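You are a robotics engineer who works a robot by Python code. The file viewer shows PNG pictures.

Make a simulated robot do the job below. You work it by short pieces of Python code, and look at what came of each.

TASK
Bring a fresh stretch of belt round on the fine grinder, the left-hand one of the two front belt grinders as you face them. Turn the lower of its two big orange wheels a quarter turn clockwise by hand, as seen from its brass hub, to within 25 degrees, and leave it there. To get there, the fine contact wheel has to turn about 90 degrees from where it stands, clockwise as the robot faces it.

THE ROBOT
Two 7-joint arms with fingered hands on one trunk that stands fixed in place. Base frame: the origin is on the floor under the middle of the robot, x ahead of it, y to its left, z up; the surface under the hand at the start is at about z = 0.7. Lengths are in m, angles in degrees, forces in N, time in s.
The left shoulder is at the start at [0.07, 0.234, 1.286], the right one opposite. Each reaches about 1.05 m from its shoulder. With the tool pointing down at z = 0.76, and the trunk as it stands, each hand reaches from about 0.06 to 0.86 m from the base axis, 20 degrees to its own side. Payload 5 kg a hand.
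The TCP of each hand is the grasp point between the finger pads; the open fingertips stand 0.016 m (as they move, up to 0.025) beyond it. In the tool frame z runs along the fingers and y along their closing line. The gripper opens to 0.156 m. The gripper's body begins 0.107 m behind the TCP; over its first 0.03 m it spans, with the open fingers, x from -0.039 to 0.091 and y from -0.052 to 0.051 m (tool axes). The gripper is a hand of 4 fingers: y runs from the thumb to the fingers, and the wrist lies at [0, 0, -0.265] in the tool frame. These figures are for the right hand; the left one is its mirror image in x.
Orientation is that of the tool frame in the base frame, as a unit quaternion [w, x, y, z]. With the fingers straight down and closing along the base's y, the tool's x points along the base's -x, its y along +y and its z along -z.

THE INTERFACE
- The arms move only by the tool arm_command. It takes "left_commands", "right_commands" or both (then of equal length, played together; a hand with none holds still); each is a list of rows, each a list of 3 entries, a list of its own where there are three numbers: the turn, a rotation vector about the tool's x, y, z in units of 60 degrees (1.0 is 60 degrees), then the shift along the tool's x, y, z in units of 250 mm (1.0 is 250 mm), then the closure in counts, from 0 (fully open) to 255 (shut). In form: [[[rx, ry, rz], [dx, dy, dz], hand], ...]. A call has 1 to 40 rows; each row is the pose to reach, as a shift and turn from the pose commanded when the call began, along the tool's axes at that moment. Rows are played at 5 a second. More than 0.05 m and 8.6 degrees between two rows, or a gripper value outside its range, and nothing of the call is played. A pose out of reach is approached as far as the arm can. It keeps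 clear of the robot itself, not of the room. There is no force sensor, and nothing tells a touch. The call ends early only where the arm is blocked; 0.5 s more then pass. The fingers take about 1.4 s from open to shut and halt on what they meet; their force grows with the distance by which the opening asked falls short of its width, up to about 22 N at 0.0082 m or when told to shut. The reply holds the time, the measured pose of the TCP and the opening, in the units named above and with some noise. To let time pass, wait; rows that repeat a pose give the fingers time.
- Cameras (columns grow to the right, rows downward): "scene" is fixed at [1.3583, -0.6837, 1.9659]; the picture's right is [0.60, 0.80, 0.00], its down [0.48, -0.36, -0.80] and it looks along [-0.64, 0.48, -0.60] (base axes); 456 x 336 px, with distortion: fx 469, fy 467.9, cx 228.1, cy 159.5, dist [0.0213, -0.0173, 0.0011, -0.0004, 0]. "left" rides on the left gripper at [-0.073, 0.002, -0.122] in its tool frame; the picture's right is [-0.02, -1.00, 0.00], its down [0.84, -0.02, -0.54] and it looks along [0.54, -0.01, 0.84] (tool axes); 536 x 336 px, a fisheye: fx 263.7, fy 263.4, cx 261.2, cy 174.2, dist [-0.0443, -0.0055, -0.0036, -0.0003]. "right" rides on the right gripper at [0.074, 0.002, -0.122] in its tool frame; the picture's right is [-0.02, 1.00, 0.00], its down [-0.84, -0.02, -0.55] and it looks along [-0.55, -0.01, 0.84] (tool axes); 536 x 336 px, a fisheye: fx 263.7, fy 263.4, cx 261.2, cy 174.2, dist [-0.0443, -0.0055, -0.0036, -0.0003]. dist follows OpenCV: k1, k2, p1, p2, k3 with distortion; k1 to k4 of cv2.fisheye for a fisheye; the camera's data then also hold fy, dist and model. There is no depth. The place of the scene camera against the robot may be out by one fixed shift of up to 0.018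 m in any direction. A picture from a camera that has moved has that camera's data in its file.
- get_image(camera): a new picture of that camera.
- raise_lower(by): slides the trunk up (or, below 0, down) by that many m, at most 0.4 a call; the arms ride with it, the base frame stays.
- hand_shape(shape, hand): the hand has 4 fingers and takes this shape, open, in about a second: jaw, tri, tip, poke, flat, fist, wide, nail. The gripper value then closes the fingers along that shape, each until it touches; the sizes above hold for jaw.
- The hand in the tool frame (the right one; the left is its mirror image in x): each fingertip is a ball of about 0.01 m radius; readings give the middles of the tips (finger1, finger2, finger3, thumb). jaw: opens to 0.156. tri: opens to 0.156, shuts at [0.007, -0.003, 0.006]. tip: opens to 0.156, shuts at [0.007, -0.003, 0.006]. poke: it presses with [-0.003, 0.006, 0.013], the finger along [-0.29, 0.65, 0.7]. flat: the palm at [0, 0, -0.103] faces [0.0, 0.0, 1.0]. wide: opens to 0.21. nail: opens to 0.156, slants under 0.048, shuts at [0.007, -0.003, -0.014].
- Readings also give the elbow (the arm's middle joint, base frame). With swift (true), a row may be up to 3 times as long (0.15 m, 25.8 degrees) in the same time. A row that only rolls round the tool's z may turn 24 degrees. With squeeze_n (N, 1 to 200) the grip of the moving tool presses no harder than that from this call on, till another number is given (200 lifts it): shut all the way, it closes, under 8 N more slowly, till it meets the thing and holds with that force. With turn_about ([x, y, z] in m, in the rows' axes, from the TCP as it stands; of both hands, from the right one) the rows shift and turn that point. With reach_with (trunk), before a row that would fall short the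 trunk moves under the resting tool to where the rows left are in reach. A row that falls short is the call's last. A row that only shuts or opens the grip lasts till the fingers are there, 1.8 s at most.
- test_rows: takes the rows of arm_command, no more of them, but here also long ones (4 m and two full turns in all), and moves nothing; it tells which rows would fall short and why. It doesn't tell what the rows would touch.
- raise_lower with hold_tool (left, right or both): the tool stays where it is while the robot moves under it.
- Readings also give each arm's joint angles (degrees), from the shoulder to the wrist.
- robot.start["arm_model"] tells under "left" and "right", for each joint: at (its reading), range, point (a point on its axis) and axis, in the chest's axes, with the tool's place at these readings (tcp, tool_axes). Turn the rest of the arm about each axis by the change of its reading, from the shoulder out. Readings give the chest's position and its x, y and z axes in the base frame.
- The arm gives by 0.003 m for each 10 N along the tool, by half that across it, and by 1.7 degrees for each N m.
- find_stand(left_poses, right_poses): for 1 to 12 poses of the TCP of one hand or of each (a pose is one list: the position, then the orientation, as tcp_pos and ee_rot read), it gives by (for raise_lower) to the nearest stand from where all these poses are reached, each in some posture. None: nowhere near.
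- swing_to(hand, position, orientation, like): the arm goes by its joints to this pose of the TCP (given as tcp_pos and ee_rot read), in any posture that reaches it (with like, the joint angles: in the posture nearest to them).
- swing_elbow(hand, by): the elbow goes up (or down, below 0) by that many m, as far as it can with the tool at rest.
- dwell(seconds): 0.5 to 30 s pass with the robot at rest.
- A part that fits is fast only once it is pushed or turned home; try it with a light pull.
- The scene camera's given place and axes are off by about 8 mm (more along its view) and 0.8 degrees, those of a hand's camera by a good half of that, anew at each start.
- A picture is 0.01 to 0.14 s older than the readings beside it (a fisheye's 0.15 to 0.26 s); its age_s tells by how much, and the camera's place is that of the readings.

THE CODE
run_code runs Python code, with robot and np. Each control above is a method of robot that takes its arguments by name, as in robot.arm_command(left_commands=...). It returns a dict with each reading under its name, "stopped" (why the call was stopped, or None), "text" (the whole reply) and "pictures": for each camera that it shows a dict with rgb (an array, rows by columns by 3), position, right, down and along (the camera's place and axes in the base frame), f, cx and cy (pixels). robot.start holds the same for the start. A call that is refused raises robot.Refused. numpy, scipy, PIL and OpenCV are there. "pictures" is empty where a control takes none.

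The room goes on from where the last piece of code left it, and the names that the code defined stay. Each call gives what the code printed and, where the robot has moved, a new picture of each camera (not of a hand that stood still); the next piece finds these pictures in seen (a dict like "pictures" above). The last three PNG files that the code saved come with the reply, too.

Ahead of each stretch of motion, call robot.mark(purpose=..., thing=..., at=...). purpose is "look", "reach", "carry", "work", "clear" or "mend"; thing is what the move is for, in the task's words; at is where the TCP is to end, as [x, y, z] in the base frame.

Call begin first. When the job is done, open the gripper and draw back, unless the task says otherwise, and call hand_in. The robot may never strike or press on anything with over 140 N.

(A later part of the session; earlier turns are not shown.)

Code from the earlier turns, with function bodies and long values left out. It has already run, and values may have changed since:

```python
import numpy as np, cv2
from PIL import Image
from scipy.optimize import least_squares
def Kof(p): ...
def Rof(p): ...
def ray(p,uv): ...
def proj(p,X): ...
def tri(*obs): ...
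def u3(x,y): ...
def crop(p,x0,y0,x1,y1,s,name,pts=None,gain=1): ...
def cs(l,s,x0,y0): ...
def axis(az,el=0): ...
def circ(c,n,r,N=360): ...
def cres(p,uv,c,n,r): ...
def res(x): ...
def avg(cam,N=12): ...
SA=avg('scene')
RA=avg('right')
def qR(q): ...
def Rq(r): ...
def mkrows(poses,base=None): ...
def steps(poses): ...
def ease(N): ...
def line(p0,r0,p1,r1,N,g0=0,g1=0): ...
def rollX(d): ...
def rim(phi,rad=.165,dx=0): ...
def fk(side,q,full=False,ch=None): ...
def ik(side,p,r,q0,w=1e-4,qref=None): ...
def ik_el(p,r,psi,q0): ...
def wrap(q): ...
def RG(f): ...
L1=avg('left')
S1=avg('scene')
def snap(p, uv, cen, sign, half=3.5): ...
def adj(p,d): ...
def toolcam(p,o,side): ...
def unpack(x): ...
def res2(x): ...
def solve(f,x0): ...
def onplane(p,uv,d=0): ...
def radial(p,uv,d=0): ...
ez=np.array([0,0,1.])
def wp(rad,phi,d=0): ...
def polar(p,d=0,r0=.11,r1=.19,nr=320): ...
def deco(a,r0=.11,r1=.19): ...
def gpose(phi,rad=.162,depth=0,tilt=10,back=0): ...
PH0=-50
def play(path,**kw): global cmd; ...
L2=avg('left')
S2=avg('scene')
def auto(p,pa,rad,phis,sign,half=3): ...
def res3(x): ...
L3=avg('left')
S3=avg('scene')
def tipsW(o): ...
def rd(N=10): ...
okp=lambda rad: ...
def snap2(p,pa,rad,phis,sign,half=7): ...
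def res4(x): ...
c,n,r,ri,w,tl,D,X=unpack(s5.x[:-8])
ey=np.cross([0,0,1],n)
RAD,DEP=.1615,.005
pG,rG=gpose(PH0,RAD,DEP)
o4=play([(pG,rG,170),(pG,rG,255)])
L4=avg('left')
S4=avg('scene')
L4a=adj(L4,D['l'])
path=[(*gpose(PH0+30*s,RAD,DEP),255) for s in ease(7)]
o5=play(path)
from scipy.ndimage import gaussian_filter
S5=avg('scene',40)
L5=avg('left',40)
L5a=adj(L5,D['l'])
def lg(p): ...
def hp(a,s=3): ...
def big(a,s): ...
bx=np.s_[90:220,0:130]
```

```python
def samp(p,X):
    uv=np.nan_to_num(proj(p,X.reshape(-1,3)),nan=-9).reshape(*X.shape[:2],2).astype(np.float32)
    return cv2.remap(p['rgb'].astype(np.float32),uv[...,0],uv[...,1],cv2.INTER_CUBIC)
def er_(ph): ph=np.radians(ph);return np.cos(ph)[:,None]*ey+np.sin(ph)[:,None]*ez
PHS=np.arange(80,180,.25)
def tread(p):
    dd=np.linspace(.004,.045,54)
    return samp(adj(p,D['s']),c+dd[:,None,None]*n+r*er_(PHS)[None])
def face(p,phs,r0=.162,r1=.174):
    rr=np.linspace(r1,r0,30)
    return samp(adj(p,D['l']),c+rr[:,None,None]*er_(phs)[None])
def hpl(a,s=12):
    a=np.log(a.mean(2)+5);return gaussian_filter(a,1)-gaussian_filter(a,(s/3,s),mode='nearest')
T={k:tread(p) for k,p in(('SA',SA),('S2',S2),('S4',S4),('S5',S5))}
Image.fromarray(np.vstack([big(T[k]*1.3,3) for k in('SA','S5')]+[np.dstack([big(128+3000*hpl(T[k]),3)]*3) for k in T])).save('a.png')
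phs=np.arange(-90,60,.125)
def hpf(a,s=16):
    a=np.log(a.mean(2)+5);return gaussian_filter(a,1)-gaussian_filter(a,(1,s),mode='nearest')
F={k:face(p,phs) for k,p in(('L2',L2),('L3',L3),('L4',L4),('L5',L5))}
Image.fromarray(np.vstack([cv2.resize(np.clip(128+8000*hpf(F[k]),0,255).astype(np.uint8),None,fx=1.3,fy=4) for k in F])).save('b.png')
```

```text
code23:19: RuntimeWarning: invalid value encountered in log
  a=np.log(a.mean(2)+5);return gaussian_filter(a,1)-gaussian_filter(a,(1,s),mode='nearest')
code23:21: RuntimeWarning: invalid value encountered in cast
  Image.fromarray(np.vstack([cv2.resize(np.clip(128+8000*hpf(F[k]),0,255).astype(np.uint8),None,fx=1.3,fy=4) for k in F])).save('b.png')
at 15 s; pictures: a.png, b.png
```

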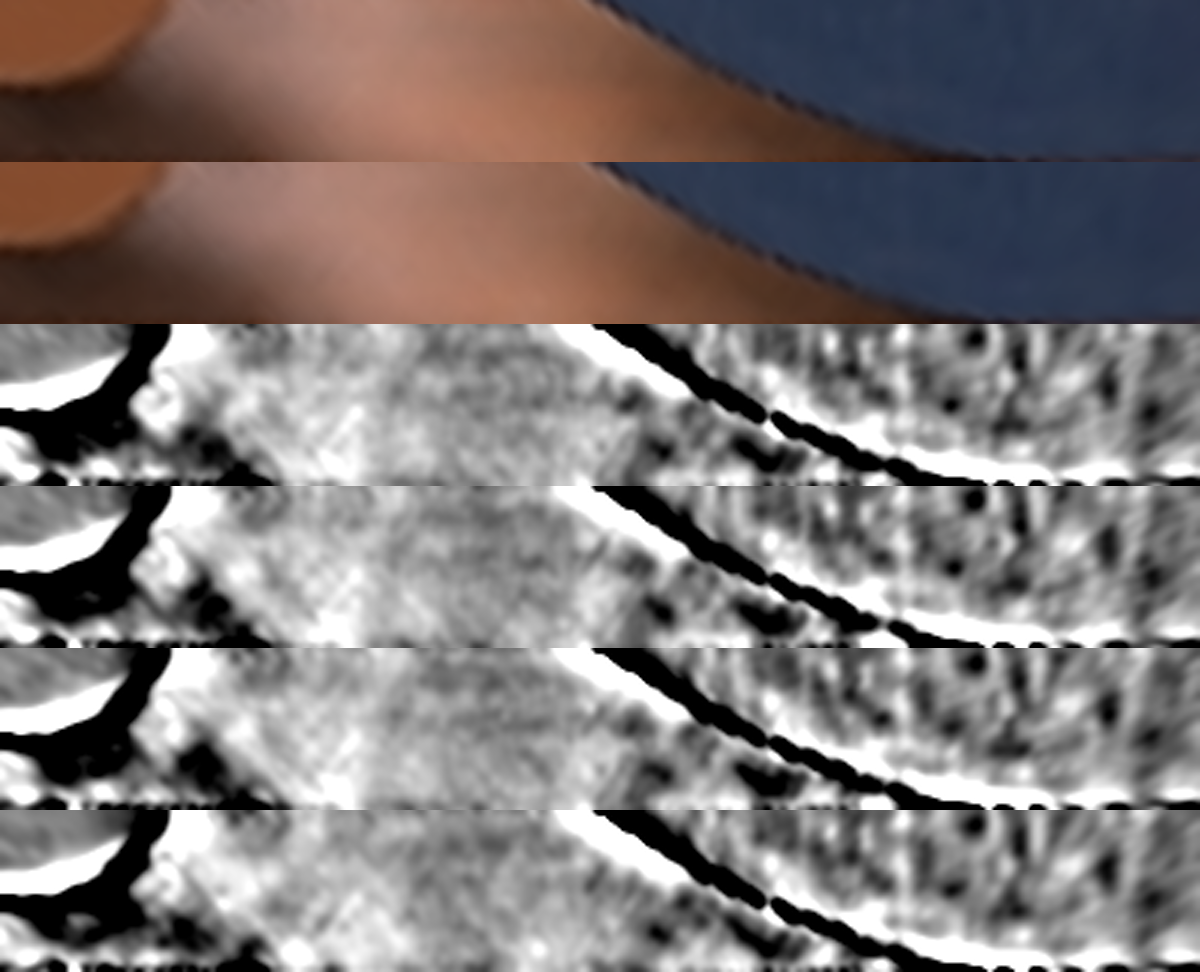

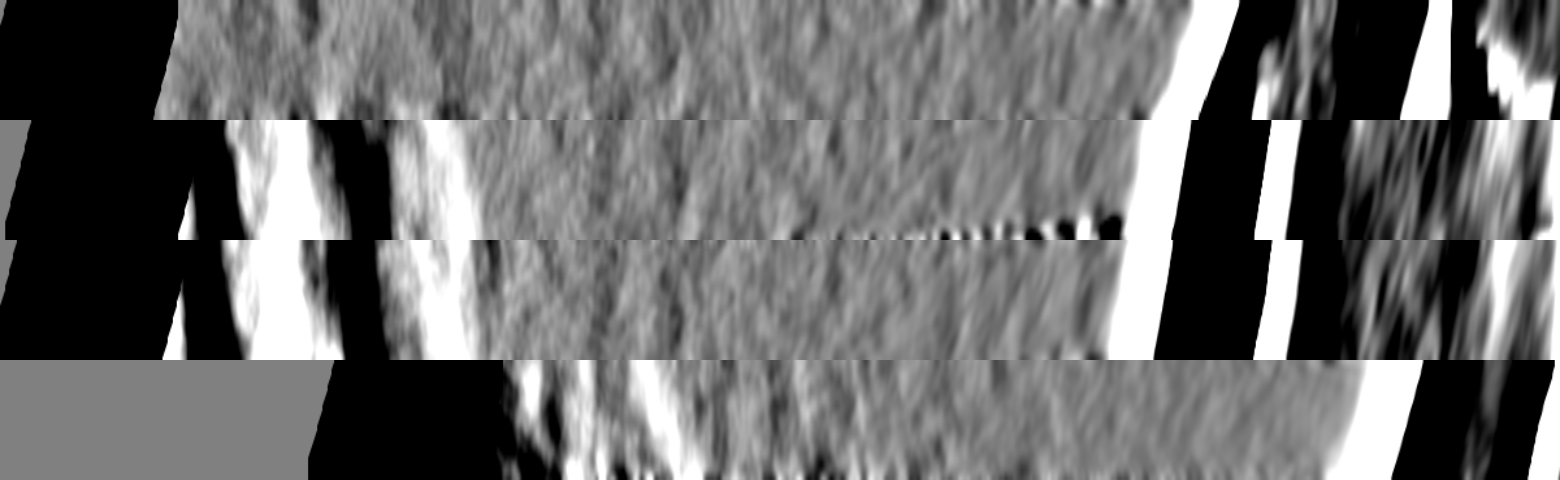

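```python
phs=np.arange(-90,150,.125)
def ftex(p,lo,hi,s=14):
    a=np.log(np.clip(face(p,phs,.164,.174).mean(2),0,None)+5)
    m=((phs>lo)&(phs<hi)).astype(float)[None]*np.ones((a.shape[0],1))
    g=lambda a,s: gaussian_filter(a*m,s,mode='nearest')/np.maximum(gaussian_filter(m,s,mode='nearest'),1e-6)
    h=(g(a,(2,1.5))-g(a,(2,s)));sd=np.sqrt(g(h*h,(30,30)))
    return np.clip(h/np.maximum(sd,1e-6),-2.5,2.5)*m,m
def xc(A,B,lo=-15,hi=120):
    out=[]
    for th in np.arange(lo,hi,.125):
        k=int(round(th*8));a=np.roll(A[0],k,1);m=np.roll(A[1],k,1)*B[1];N=m.sum()
        out.append((th,(a*B[0]).sum()/np.sqrt((a*a*m).sum()*(B[0]**2*m).sum()) if N>30*8*15 else 0,N/30/8))
    o=np.array(out);z=o[:,1]*np.sqrt(o[:,2]);pk=[i for i in range(1,len(o)-1) if z[i]>z[i-1] and z[i]>=z[i+1]]
    return [(float(o[i,0]),round(float(o[i,1]),2),round(float(z[i]),2)) for i in sorted(pk,key=lambda i:-z[i])[:4]]
FT={'L2':ftex(L2,-68,18),'L3':ftex(L3,-42,12),'L4':ftex(L4,-42,12),'L5':ftex(L5,-22,36)}
for a,b in(('L2','L3'),('L2','L4'),('L3','L4'),('L2','L5'),('L3','L5'),('L4','L5')): print(a,b,xc(FT[a],FT[b]))
```

```text
L2 L3 [(1.0, 0.53, 3.88), (-9.5, 0.19, 1.35), (54.5, 0.25, 1.24), (23.375, 0.16, 1.2)]
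L2 L4 [(0.875, 0.42, 3.05), (22.875, 0.2, 1.5), (50.125, 0.22, 1.22), (54.625, 0.23, 1.16)]
L3 L4 [(-0.125, 0.59, 4.33), (15.0, 0.26, 1.61), (-7.125, 0.2, 1.39), (26.125, 0.22, 1.15)]
L2 L5 [(16.875, 0.39, 2.96), (55.25, 0.24, 1.65), (11.25, 0.22, 1.57), (70.25, 0.27, 1.55)]
L3 L5 [(15.875, 0.41, 2.87), (48.625, 0.31, 1.65), (54.5, 0.3, 1.47), (9.875, 0.19, 1.27)]
L4 L5 [(15.875, 0.25, 1.78), (54.625, 0.35, 1.66), (22.75, 0.19, 1.42), (-5.75, 0.24, 1.28)]
at 15 s; pictures: none, as the robot has not moved
```

```python
def gtex(a,m,s1,s2):
    a=np.log(np.clip(a.mean(2),0,None)+5);m=m.astype(float)
    g=lambda a,s: gaussian_filter(a*m,s,mode='nearest')/np.maximum(gaussian_filter(m,s,mode='nearest'),1e-6)
    h=g(a,s1)-g(a,s2);h=h-g(h,s2);sd=np.sqrt(g(h*h,(30,30)))
    return np.clip(h/np.maximum(sd,1e-6),-2.5,2.5)*m,m
def xcg(A,B,step,lo=-15,hi=100,minN=10):
    out=[];H=A[0].shape[0];pad=int(130/step)
    A=[np.pad(a,((0,0),(0,pad))) for a in A];B=[np.pad(a,((0,0),(0,pad))) for a in B]
    for th in np.arange(lo,hi,step):
        k=int(round(th/step));a=np.roll(A[0],k,1);m=np.roll(A[1],k,1)*B[1];N=m.sum()/H*step
        out.append((th,(a*B[0]).sum()/np.sqrt((a*a*m).sum()*(B[0]**2*m).sum()) if N>minN else 0,N))
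    o=np.array(out);z=o[:,1]*np.sqrt(o[:,2]);pk=[i for i in range(1,len(o)-1) if z[i]>z[i-1] and z[i]>=z[i+1]]
    return [(float(o[i,0]),round(float(o[i,1]),2),round(float(z[i]),2)) for i in sorted(pk,key=lambda i:-z[i])[:4]]
S0m=dict(SA);S0m['rgb']=(SA['rgb']+S1['rgb']+S2['rgb']+S3['rgb']+S4['rgb'])/5
col=np.arange(len(PHS))[None];row=np.arange(54)[:,None]
mT=(col>75-row*.4)&(col<175+row*1.9)&(row>3)&(row<49)
A=gtex(tread(S0m),mT,1.2,6);B=gtex(tread(S5),mT,1.2,6)
print('tread',xcg(A,B,.25))
# back face of tyre
PB=np.arange(20,260,.25)
def bface(p): return samp(adj(p,D['s']),c+n*w+np.linspace(.174,.164,20)[:,None,None]*er_(PB)[None])
mB=np.ones((20,len(PB)),bool)
A2=gtex(bface(S0m),mB,(2,2),(2,10));B2=gtex(bface(S5),mB,(2,2),(2,10))
print('back',xcg(A2,B2,.25))
Image.fromarray(np.vstack([big(128+50*A[0],3),big(128+50*B[0],3),big(128+50*FT['L2'][0],1),big(128+50*FT['L5'][0],1)][:2])).save('a.png')
Image.fromarray(np.vstack([cv2.resize(np.clip(128+50*np.roll(FT[k][0],-int(sh*8),1)[:,150:1000],0,255).astype(np.uint8),None,fx=1.7,fy=3) for k,sh in(('L2',-1),('L3',0),('L4',0),('L5',15.9),('L5',30))])).save('b.png')
```

```text
tread [(0.0, 0.69, 3.97), (-2.5, 0.41, 2.31), (7.25, 0.31, 1.62), (-8.75, 0.31, 1.59)]
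back [(0.0, 0.66, 10.15), (17.0, 0.2, 3.04), (-6.5, 0.12, 1.81), (23.0, 0.12, 1.73)]
at 15 s; pictures: a.png, b.png
```

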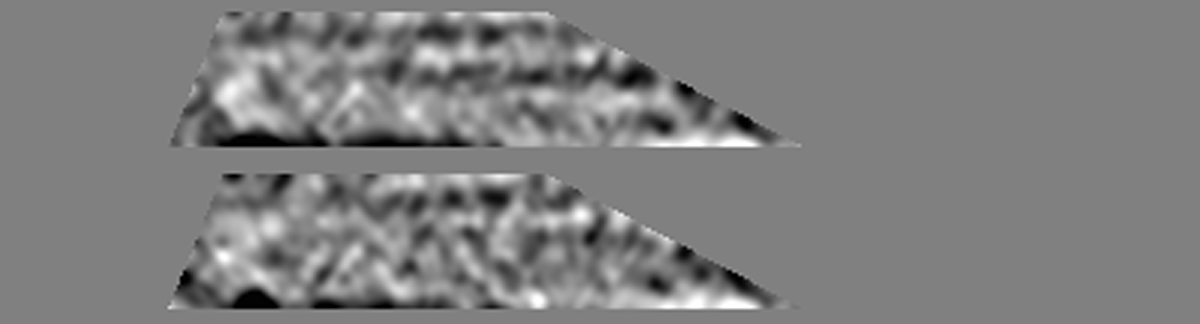

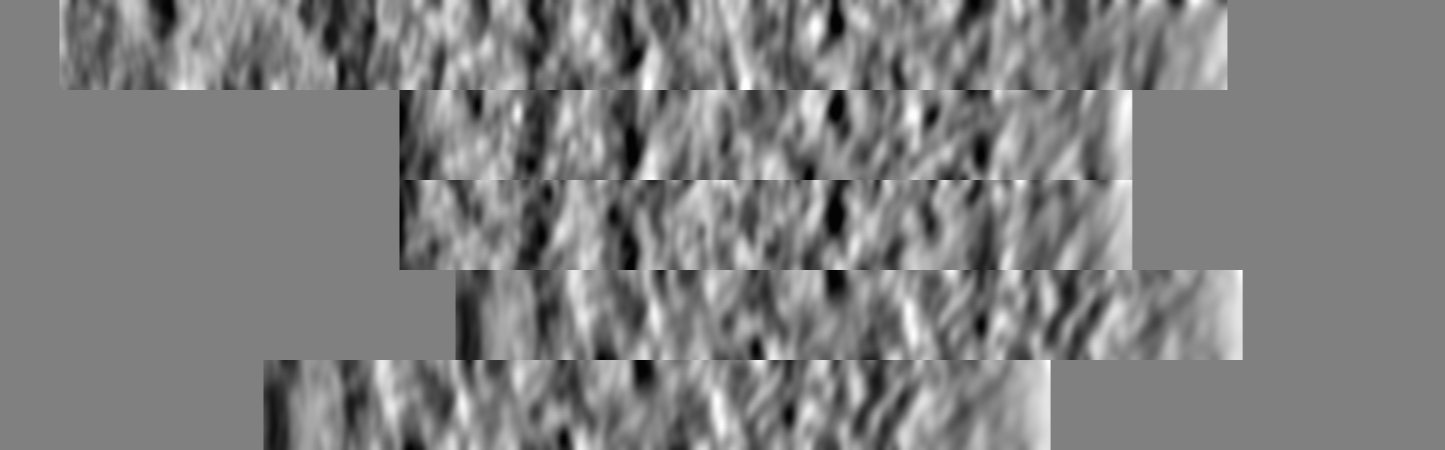

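```python
robot.mark(purpose='work',thing='turn the lower orange wheel a quarter turn clockwise',at=gpose(53,RAD,DEP)[0].tolist())
path=[(*gpose(-20+33*s,RAD,DEP),255) for s in ease(14)]
print(steps(path))
o6=play(path);print(tipsW(o6))
L6=avg('left',40);S6=avg('scene',40);L6a=adj(L6,D['l'])
FT['L6']=ftex(L6,0,70)
for a in('L2','L3','L5'): print(a,xc(FT[a],FT['L6']))
B6=gtex(bface(S6),mB,(2,2),(2,10))
print('back from start',xcg(A2,B6,.25));print('back from 5',xcg(B2,B6,.25))
```

```text
(np.float64(0.00905119604980097), np.float64(3.211537016681478))
stopped None t 18.4
left_tcp_pos [0.8876, 0.0252, 1.3068]
left_finger_gap 0.0323
left_fingertips [[-0.0224, 0.0188, 0.0054], [0.0219, 0.018, 0.0062], [0.0221, -0.0266, 0.0063], [-0.0225, -0.0261, 0.0055]]
left_joint angles [116.4, 32.4, -126.0, 94.1, 1.0, -42.3, 16.2]
left_elbow [0.3571, 0.3981, 1.3976]
chest position [-0.0016, -0.0008, 1.2759]
err mm [-4.9 -1.4  1. ] deg [ 0.3 -0.1 -0.4]
[[142.5   4.5   2.2]
 [143.2  22.3   3. ]
 [186.7  20.3  11.1]
 [186.3   6.5  10.3]]
L2 [(49.75, 0.29, 2.41), (64.75, 0.17, 1.41), (19.625, 0.18, 1.11), (10.625, 0.21, 1.1)]
L3 [(48.5, 0.28, 2.06), (63.5, 0.2, 1.37), (41.0, 0.19, 1.35), (3.5, 0.29, 1.16)]
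L5 [(25.0, 0.26, 1.98), (33.0, 0.22, 1.68), (9.25, 0.23, 1.53), (-3.5, 0.21, 1.2)]
back from start [(0.0, 0.67, 10.38), (-7.25, 0.15, 2.27), (6.75, 0.14, 2.19), (95.75, 0.18, 2.15)]
back from 5 [(0.0, 0.61, 9.38), (14.75, 0.17, 2.57), (73.25, 0.16, 2.07), (95.75, 0.17, 2.06)]
at 18 s; pictures: scene, left
```

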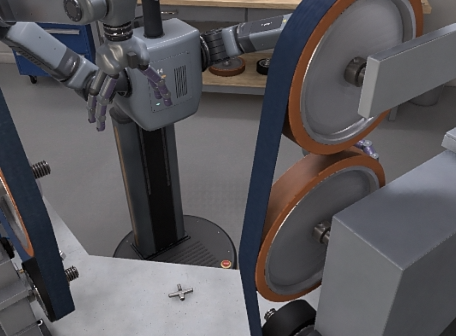

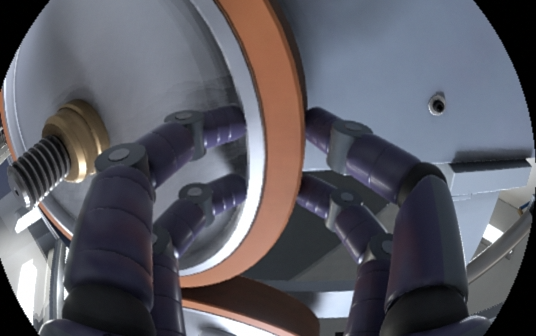

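```python
def btexs(ps):
    A=np.array([np.log(np.clip(bface(p).mean(2),0,None)+5) for p in ps]);A=A-A.mean(0);out=[]
    for a in A:
        h=gaussian_filter(a,(2,2),mode='nearest')-gaussian_filter(a,(2,12),mode='nearest');sd=np.sqrt(gaussian_filter(h*h,(30,30),mode='nearest'))
        out.append((np.clip(h/sd,-2.5,2.5),np.ones_like(h)))
    return out
Bs=btexs([S0m,S5,S6])
for i,j in((0,1),(1,2),(0,2)): print(i,j,xcg(Bs[i],Bs[j],.25))
path=[(*gpose(13+40*s,RAD,DEP),255) for s in ease(16)]
print(steps(path));print(robot.test_rows(left_commands=mkrows(path))['text'])
# upper wheel outline from the first hand view
L1a=adj(L1,D['l'])
U=np.array([onplane(L1a,uv) for uv in cs([(64,680),(90,560),(200,510),(330,575),(400,675),(100,850),(250,1040)],5,0,0)])
su=least_squares(lambda v:np.hypot(U[:,1]-v[0],U[:,2]-v[1])-v[2],[-.1,1.62,.15]);print('upper',su.x.round(3),su.fun.round(3))
p,rr=path[-1][:2]
for q in([.022,-.042,.006],[.022,-.06,-.015],[.022,-.085,-.045]):
    X=p+rr.apply(q);print(X.round(3),round(np.hypot(X[1]-su.x[0],X[2]-su.x[1])-su.x[2],3))
```

```text
0 1 [(17.0, 0.4, 5.93), (4.25, 0.17, 2.65), (-3.25, 0.14, 2.14), (34.5, 0.09, 1.34)]
1 2 [(34.0, 0.32, 4.56), (-2.75, 0.23, 3.57), (3.0, 0.23, 3.51), (81.0, 0.17, 2.16)]
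0 2 [(50.5, 0.27, 3.75), (-3.25, 0.2, 3.04), (2.75, 0.2, 3.03), (62.5, 0.21, 2.74)]
(np.float64(0.009613679684910899), np.float64(3.411174186209671))
every row is in reach
left fingertips at the last pose, as now bent (base frame): [[0.893, -0.028, 1.37], [0.893, -0.062, 1.397], [0.901, -0.036, 1.432], [0.901, -0.001, 1.405]]
upper [-0.121  1.622  0.146] [-0.002  0.003  0.001  0.002 -0.004 -0.002  0.002]
[ 0.904 -0.027  1.444] 0.055
[ 0.887 -0.014  1.461] 0.047
[0.862 0.005 1.485] 0.04
at 18 s; pictures: scene
```

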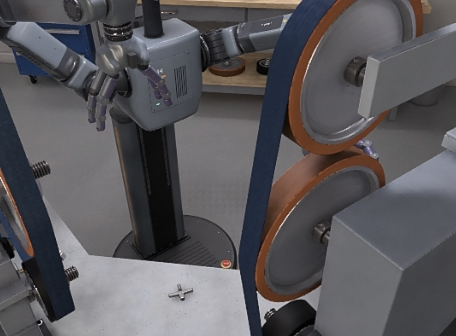

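```python
robot.mark(purpose='work',thing='turn the lower orange wheel a quarter turn clockwise',at=gpose(53,RAD,DEP)[0].tolist())
o7=play(path);print(tipsW(o7))
L7=avg('left',40);S7=avg('scene',40)
FT['L7']=ftex(L7,40,110)
for a in('L2','L3','L5','L6'): print(a,xc(FT[a],FT['L7']))
Bs=btexs([S0m,S5,S6,S7])
for i,j in((0,1),(1,2),(2,3),(1,3),(0,3)): print(i,j,xcg(Bs[i],Bs[j],.25,hi=120))
```

```text
stopped None t 21.9
left_tcp_pos [0.8852, -0.0355, 1.3976]
left_finger_gap 0.0322
left_fingertips [[-0.0224, 0.0188, 0.0054], [0.0219, 0.018, 0.0062], [0.0213, -0.0261, 0.006], [-0.0225, -0.0261, 0.0055]]
left_joint angles [126.8, 20.6, -124.2, 89.3, 31.4, -44.7, -39.0]
left_elbow [0.3515, 0.331, 1.4646]
chest position [-0.0013, -0.0001, 1.2747]
err mm [-5.6 -1.9 -0.8] deg [ 0.6 -0.2 -0.4]
[[142.   44.3   1.6]
 [142.4  62.3   2.2]
 [185.4  60.1   9.8]
 [185.7  46.5   9.6]]
L2 [(90.125, 0.36, 2.97), (37.5, 0.52, 2.04), (112.375, 0.16, 1.3), (75.5, 0.17, 1.27)]
L3 [(89.0, 0.27, 1.97), (58.625, 0.25, 1.39), (115.75, 0.21, 1.28), (66.75, 0.19, 1.17)]
L5 [(20.25, 0.52, 2.07), (72.875, 0.21, 1.6), (42.625, 0.21, 1.33), (27.0, 0.25, 1.21)]
L6 [(40.5, 0.37, 3.05), (26.0, 0.18, 1.35), (33.25, 0.17, 1.32), (19.125, 0.16, 1.13)]
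0 1 [(16.75, 0.33, 4.87), (4.5, 0.16, 2.49), (59.0, 0.14, 1.93), (23.25, 0.12, 1.72)]
1 2 [(33.75, 0.26, 3.72), (2.5, 0.17, 2.7), (-3.0, 0.16, 2.54), (110.0, 0.16, 1.79)]
2 3 [(-4.5, 0.18, 2.78), (4.5, 0.16, 2.38), (78.0, 0.17, 2.18), (70.5, 0.17, 2.15)]
1 3 [(75.5, 0.14, 1.77), (-8.0, 0.11, 1.73), (4.5, 0.11, 1.71), (35.25, 0.12, 1.69)]
0 3 [(-3.5, 0.24, 3.66), (3.0, 0.18, 2.79), (92.5, 0.2, 2.46), (79.5, 0.13, 1.71)]
at 22 s; pictures: scene, left
```

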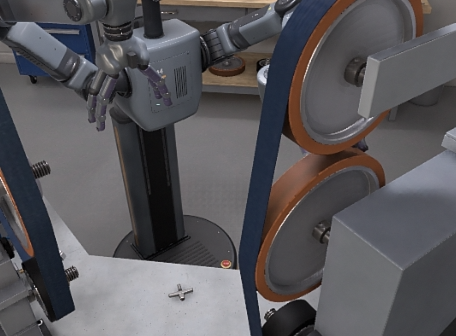

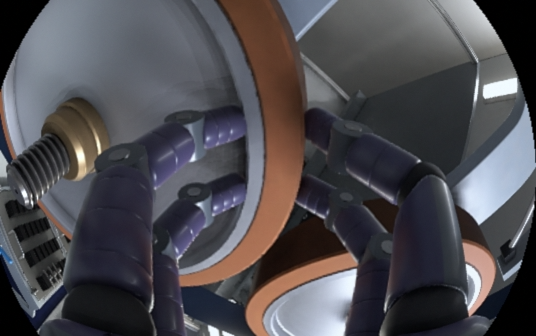

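```python
pE,rE=gpose(53,RAD,DEP-.006)
pB,_=gpose(53,RAD,DEP-.006,back=.15)
path=[(pE,rE,255),(pE,rE,160)]+[(pE+(pB-pE)*s,rE,160*(1-np.clip((s-.25)/.7,0,1))) for s in ease(10)]
print(steps(path),pB)
robot.mark(purpose='clear',thing='lower orange wheel of the fine grinder',at=pB.tolist())
o8=play(path)
L8=avg('left',40);S8=avg('scene',40);R8=avg('right',12)
FT['L8']=ftex(L8,25,110)
for a in('L2','L3','L6','L7'): print(a,xc(FT[a],FT['L8']))
Bs=btexs([S0m,S5,S6,S7,S8])
for i,j in((3,4),(0,4),(2,4)): print(i,j,xcg(Bs[i],Bs[j],.25,hi=120))
Image.fromarray(np.hstack([big(SA['rgb'],2),big(S8['rgb'],2)])).save('a.png')
Image.fromarray(np.hstack([big(RA['rgb'],1.6),big(R8['rgb'],1.6)])).save('b.png')
```

```text
(np.float64(0.020314578475778684), np.float64(0.0)) [ 0.7375894  -0.01372157  1.41923028]
stopped None t 25.6
left_tcp_pos [0.738, -0.0148, 1.42]
left_finger_gap 0.1518
left_fingertips [[-0.0221, 0.0881, 0.0076], [0.0221, 0.0874, 0.0061], [0.0219, -0.0873, 0.006], [-0.0218, -0.0868, 0.0064]]
left_joint angles [138.1, 34.0, -121.8, 117.7, 34.2, -58.5, -38.0]
left_elbow [0.2893, 0.408, 1.4925]
chest position [0.0001, 0.001, 1.2761]
err mm [ 0.4 -1.1  0.8] deg [ 0.1  0.1 -0. ]
L2 [(90.75, 0.42, 3.8), (112.5, 0.19, 1.55), (59.125, 0.19, 1.38), (73.75, 0.16, 1.28)]
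L3 [(89.625, 0.48, 3.53), (40.75, 0.31, 1.61), (82.5, 0.2, 1.49), (111.75, 0.21, 1.31)]
L6 [(40.875, 0.33, 2.77), (48.625, 0.23, 1.77), (60.0, 0.16, 1.15), (76.875, 0.19, 1.07)]
L7 [(0.5, 0.38, 3.13), (15.375, 0.2, 1.49), (7.875, 0.16, 1.23), (36.25, 0.18, 1.03)]
3 4 [(88.25, 0.13, 1.55), (50.75, 0.1, 1.41), (41.75, 0.08, 1.18), (83.0, 0.09, 1.14)]
0 4 [(2.75, 0.16, 2.48), (92.0, 0.2, 2.41), (38.5, 0.14, 2.02), (79.5, 0.14, 1.81)]
2 4 [(-3.75, 0.16, 2.48), (-12.25, 0.14, 2.12), (64.5, 0.14, 1.87), (23.0, 0.09, 1.36)]
at 26 s; pictures: scene, left, a.png, b.png
```

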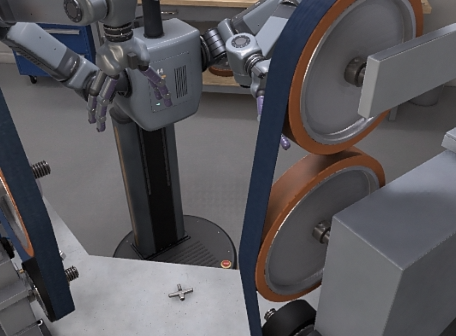

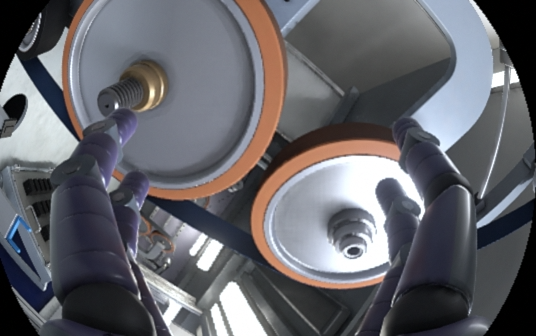

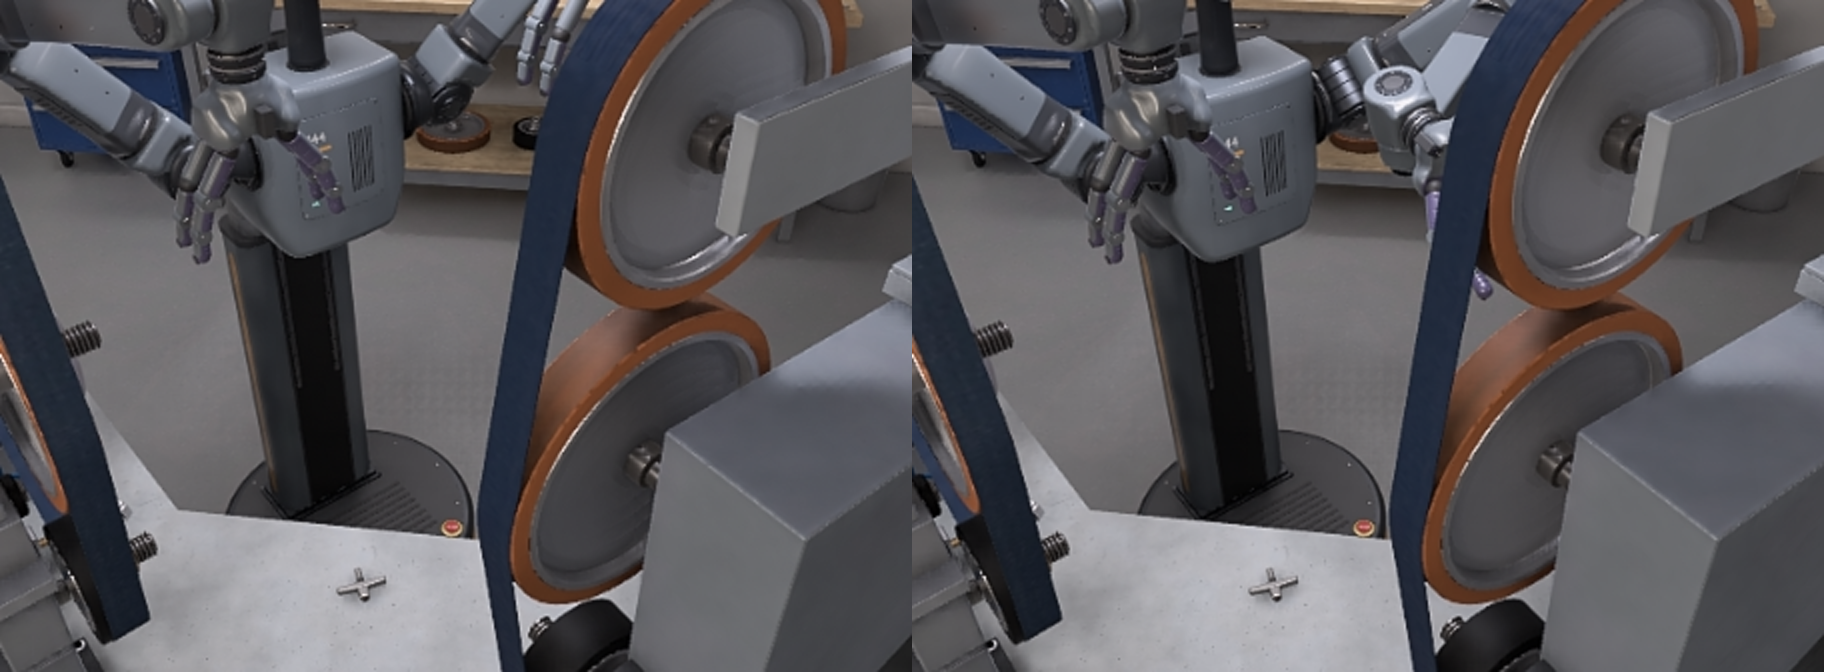

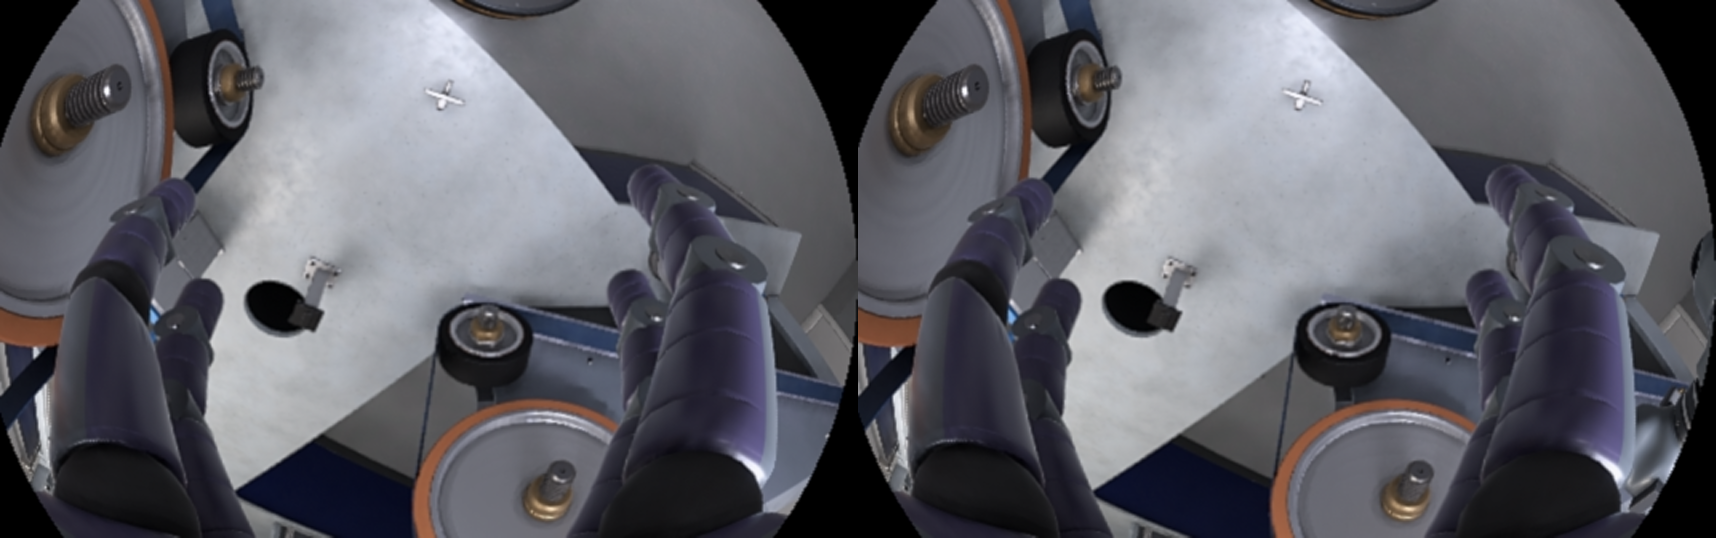

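Request:
hand_in()

```text
Handed in.
```

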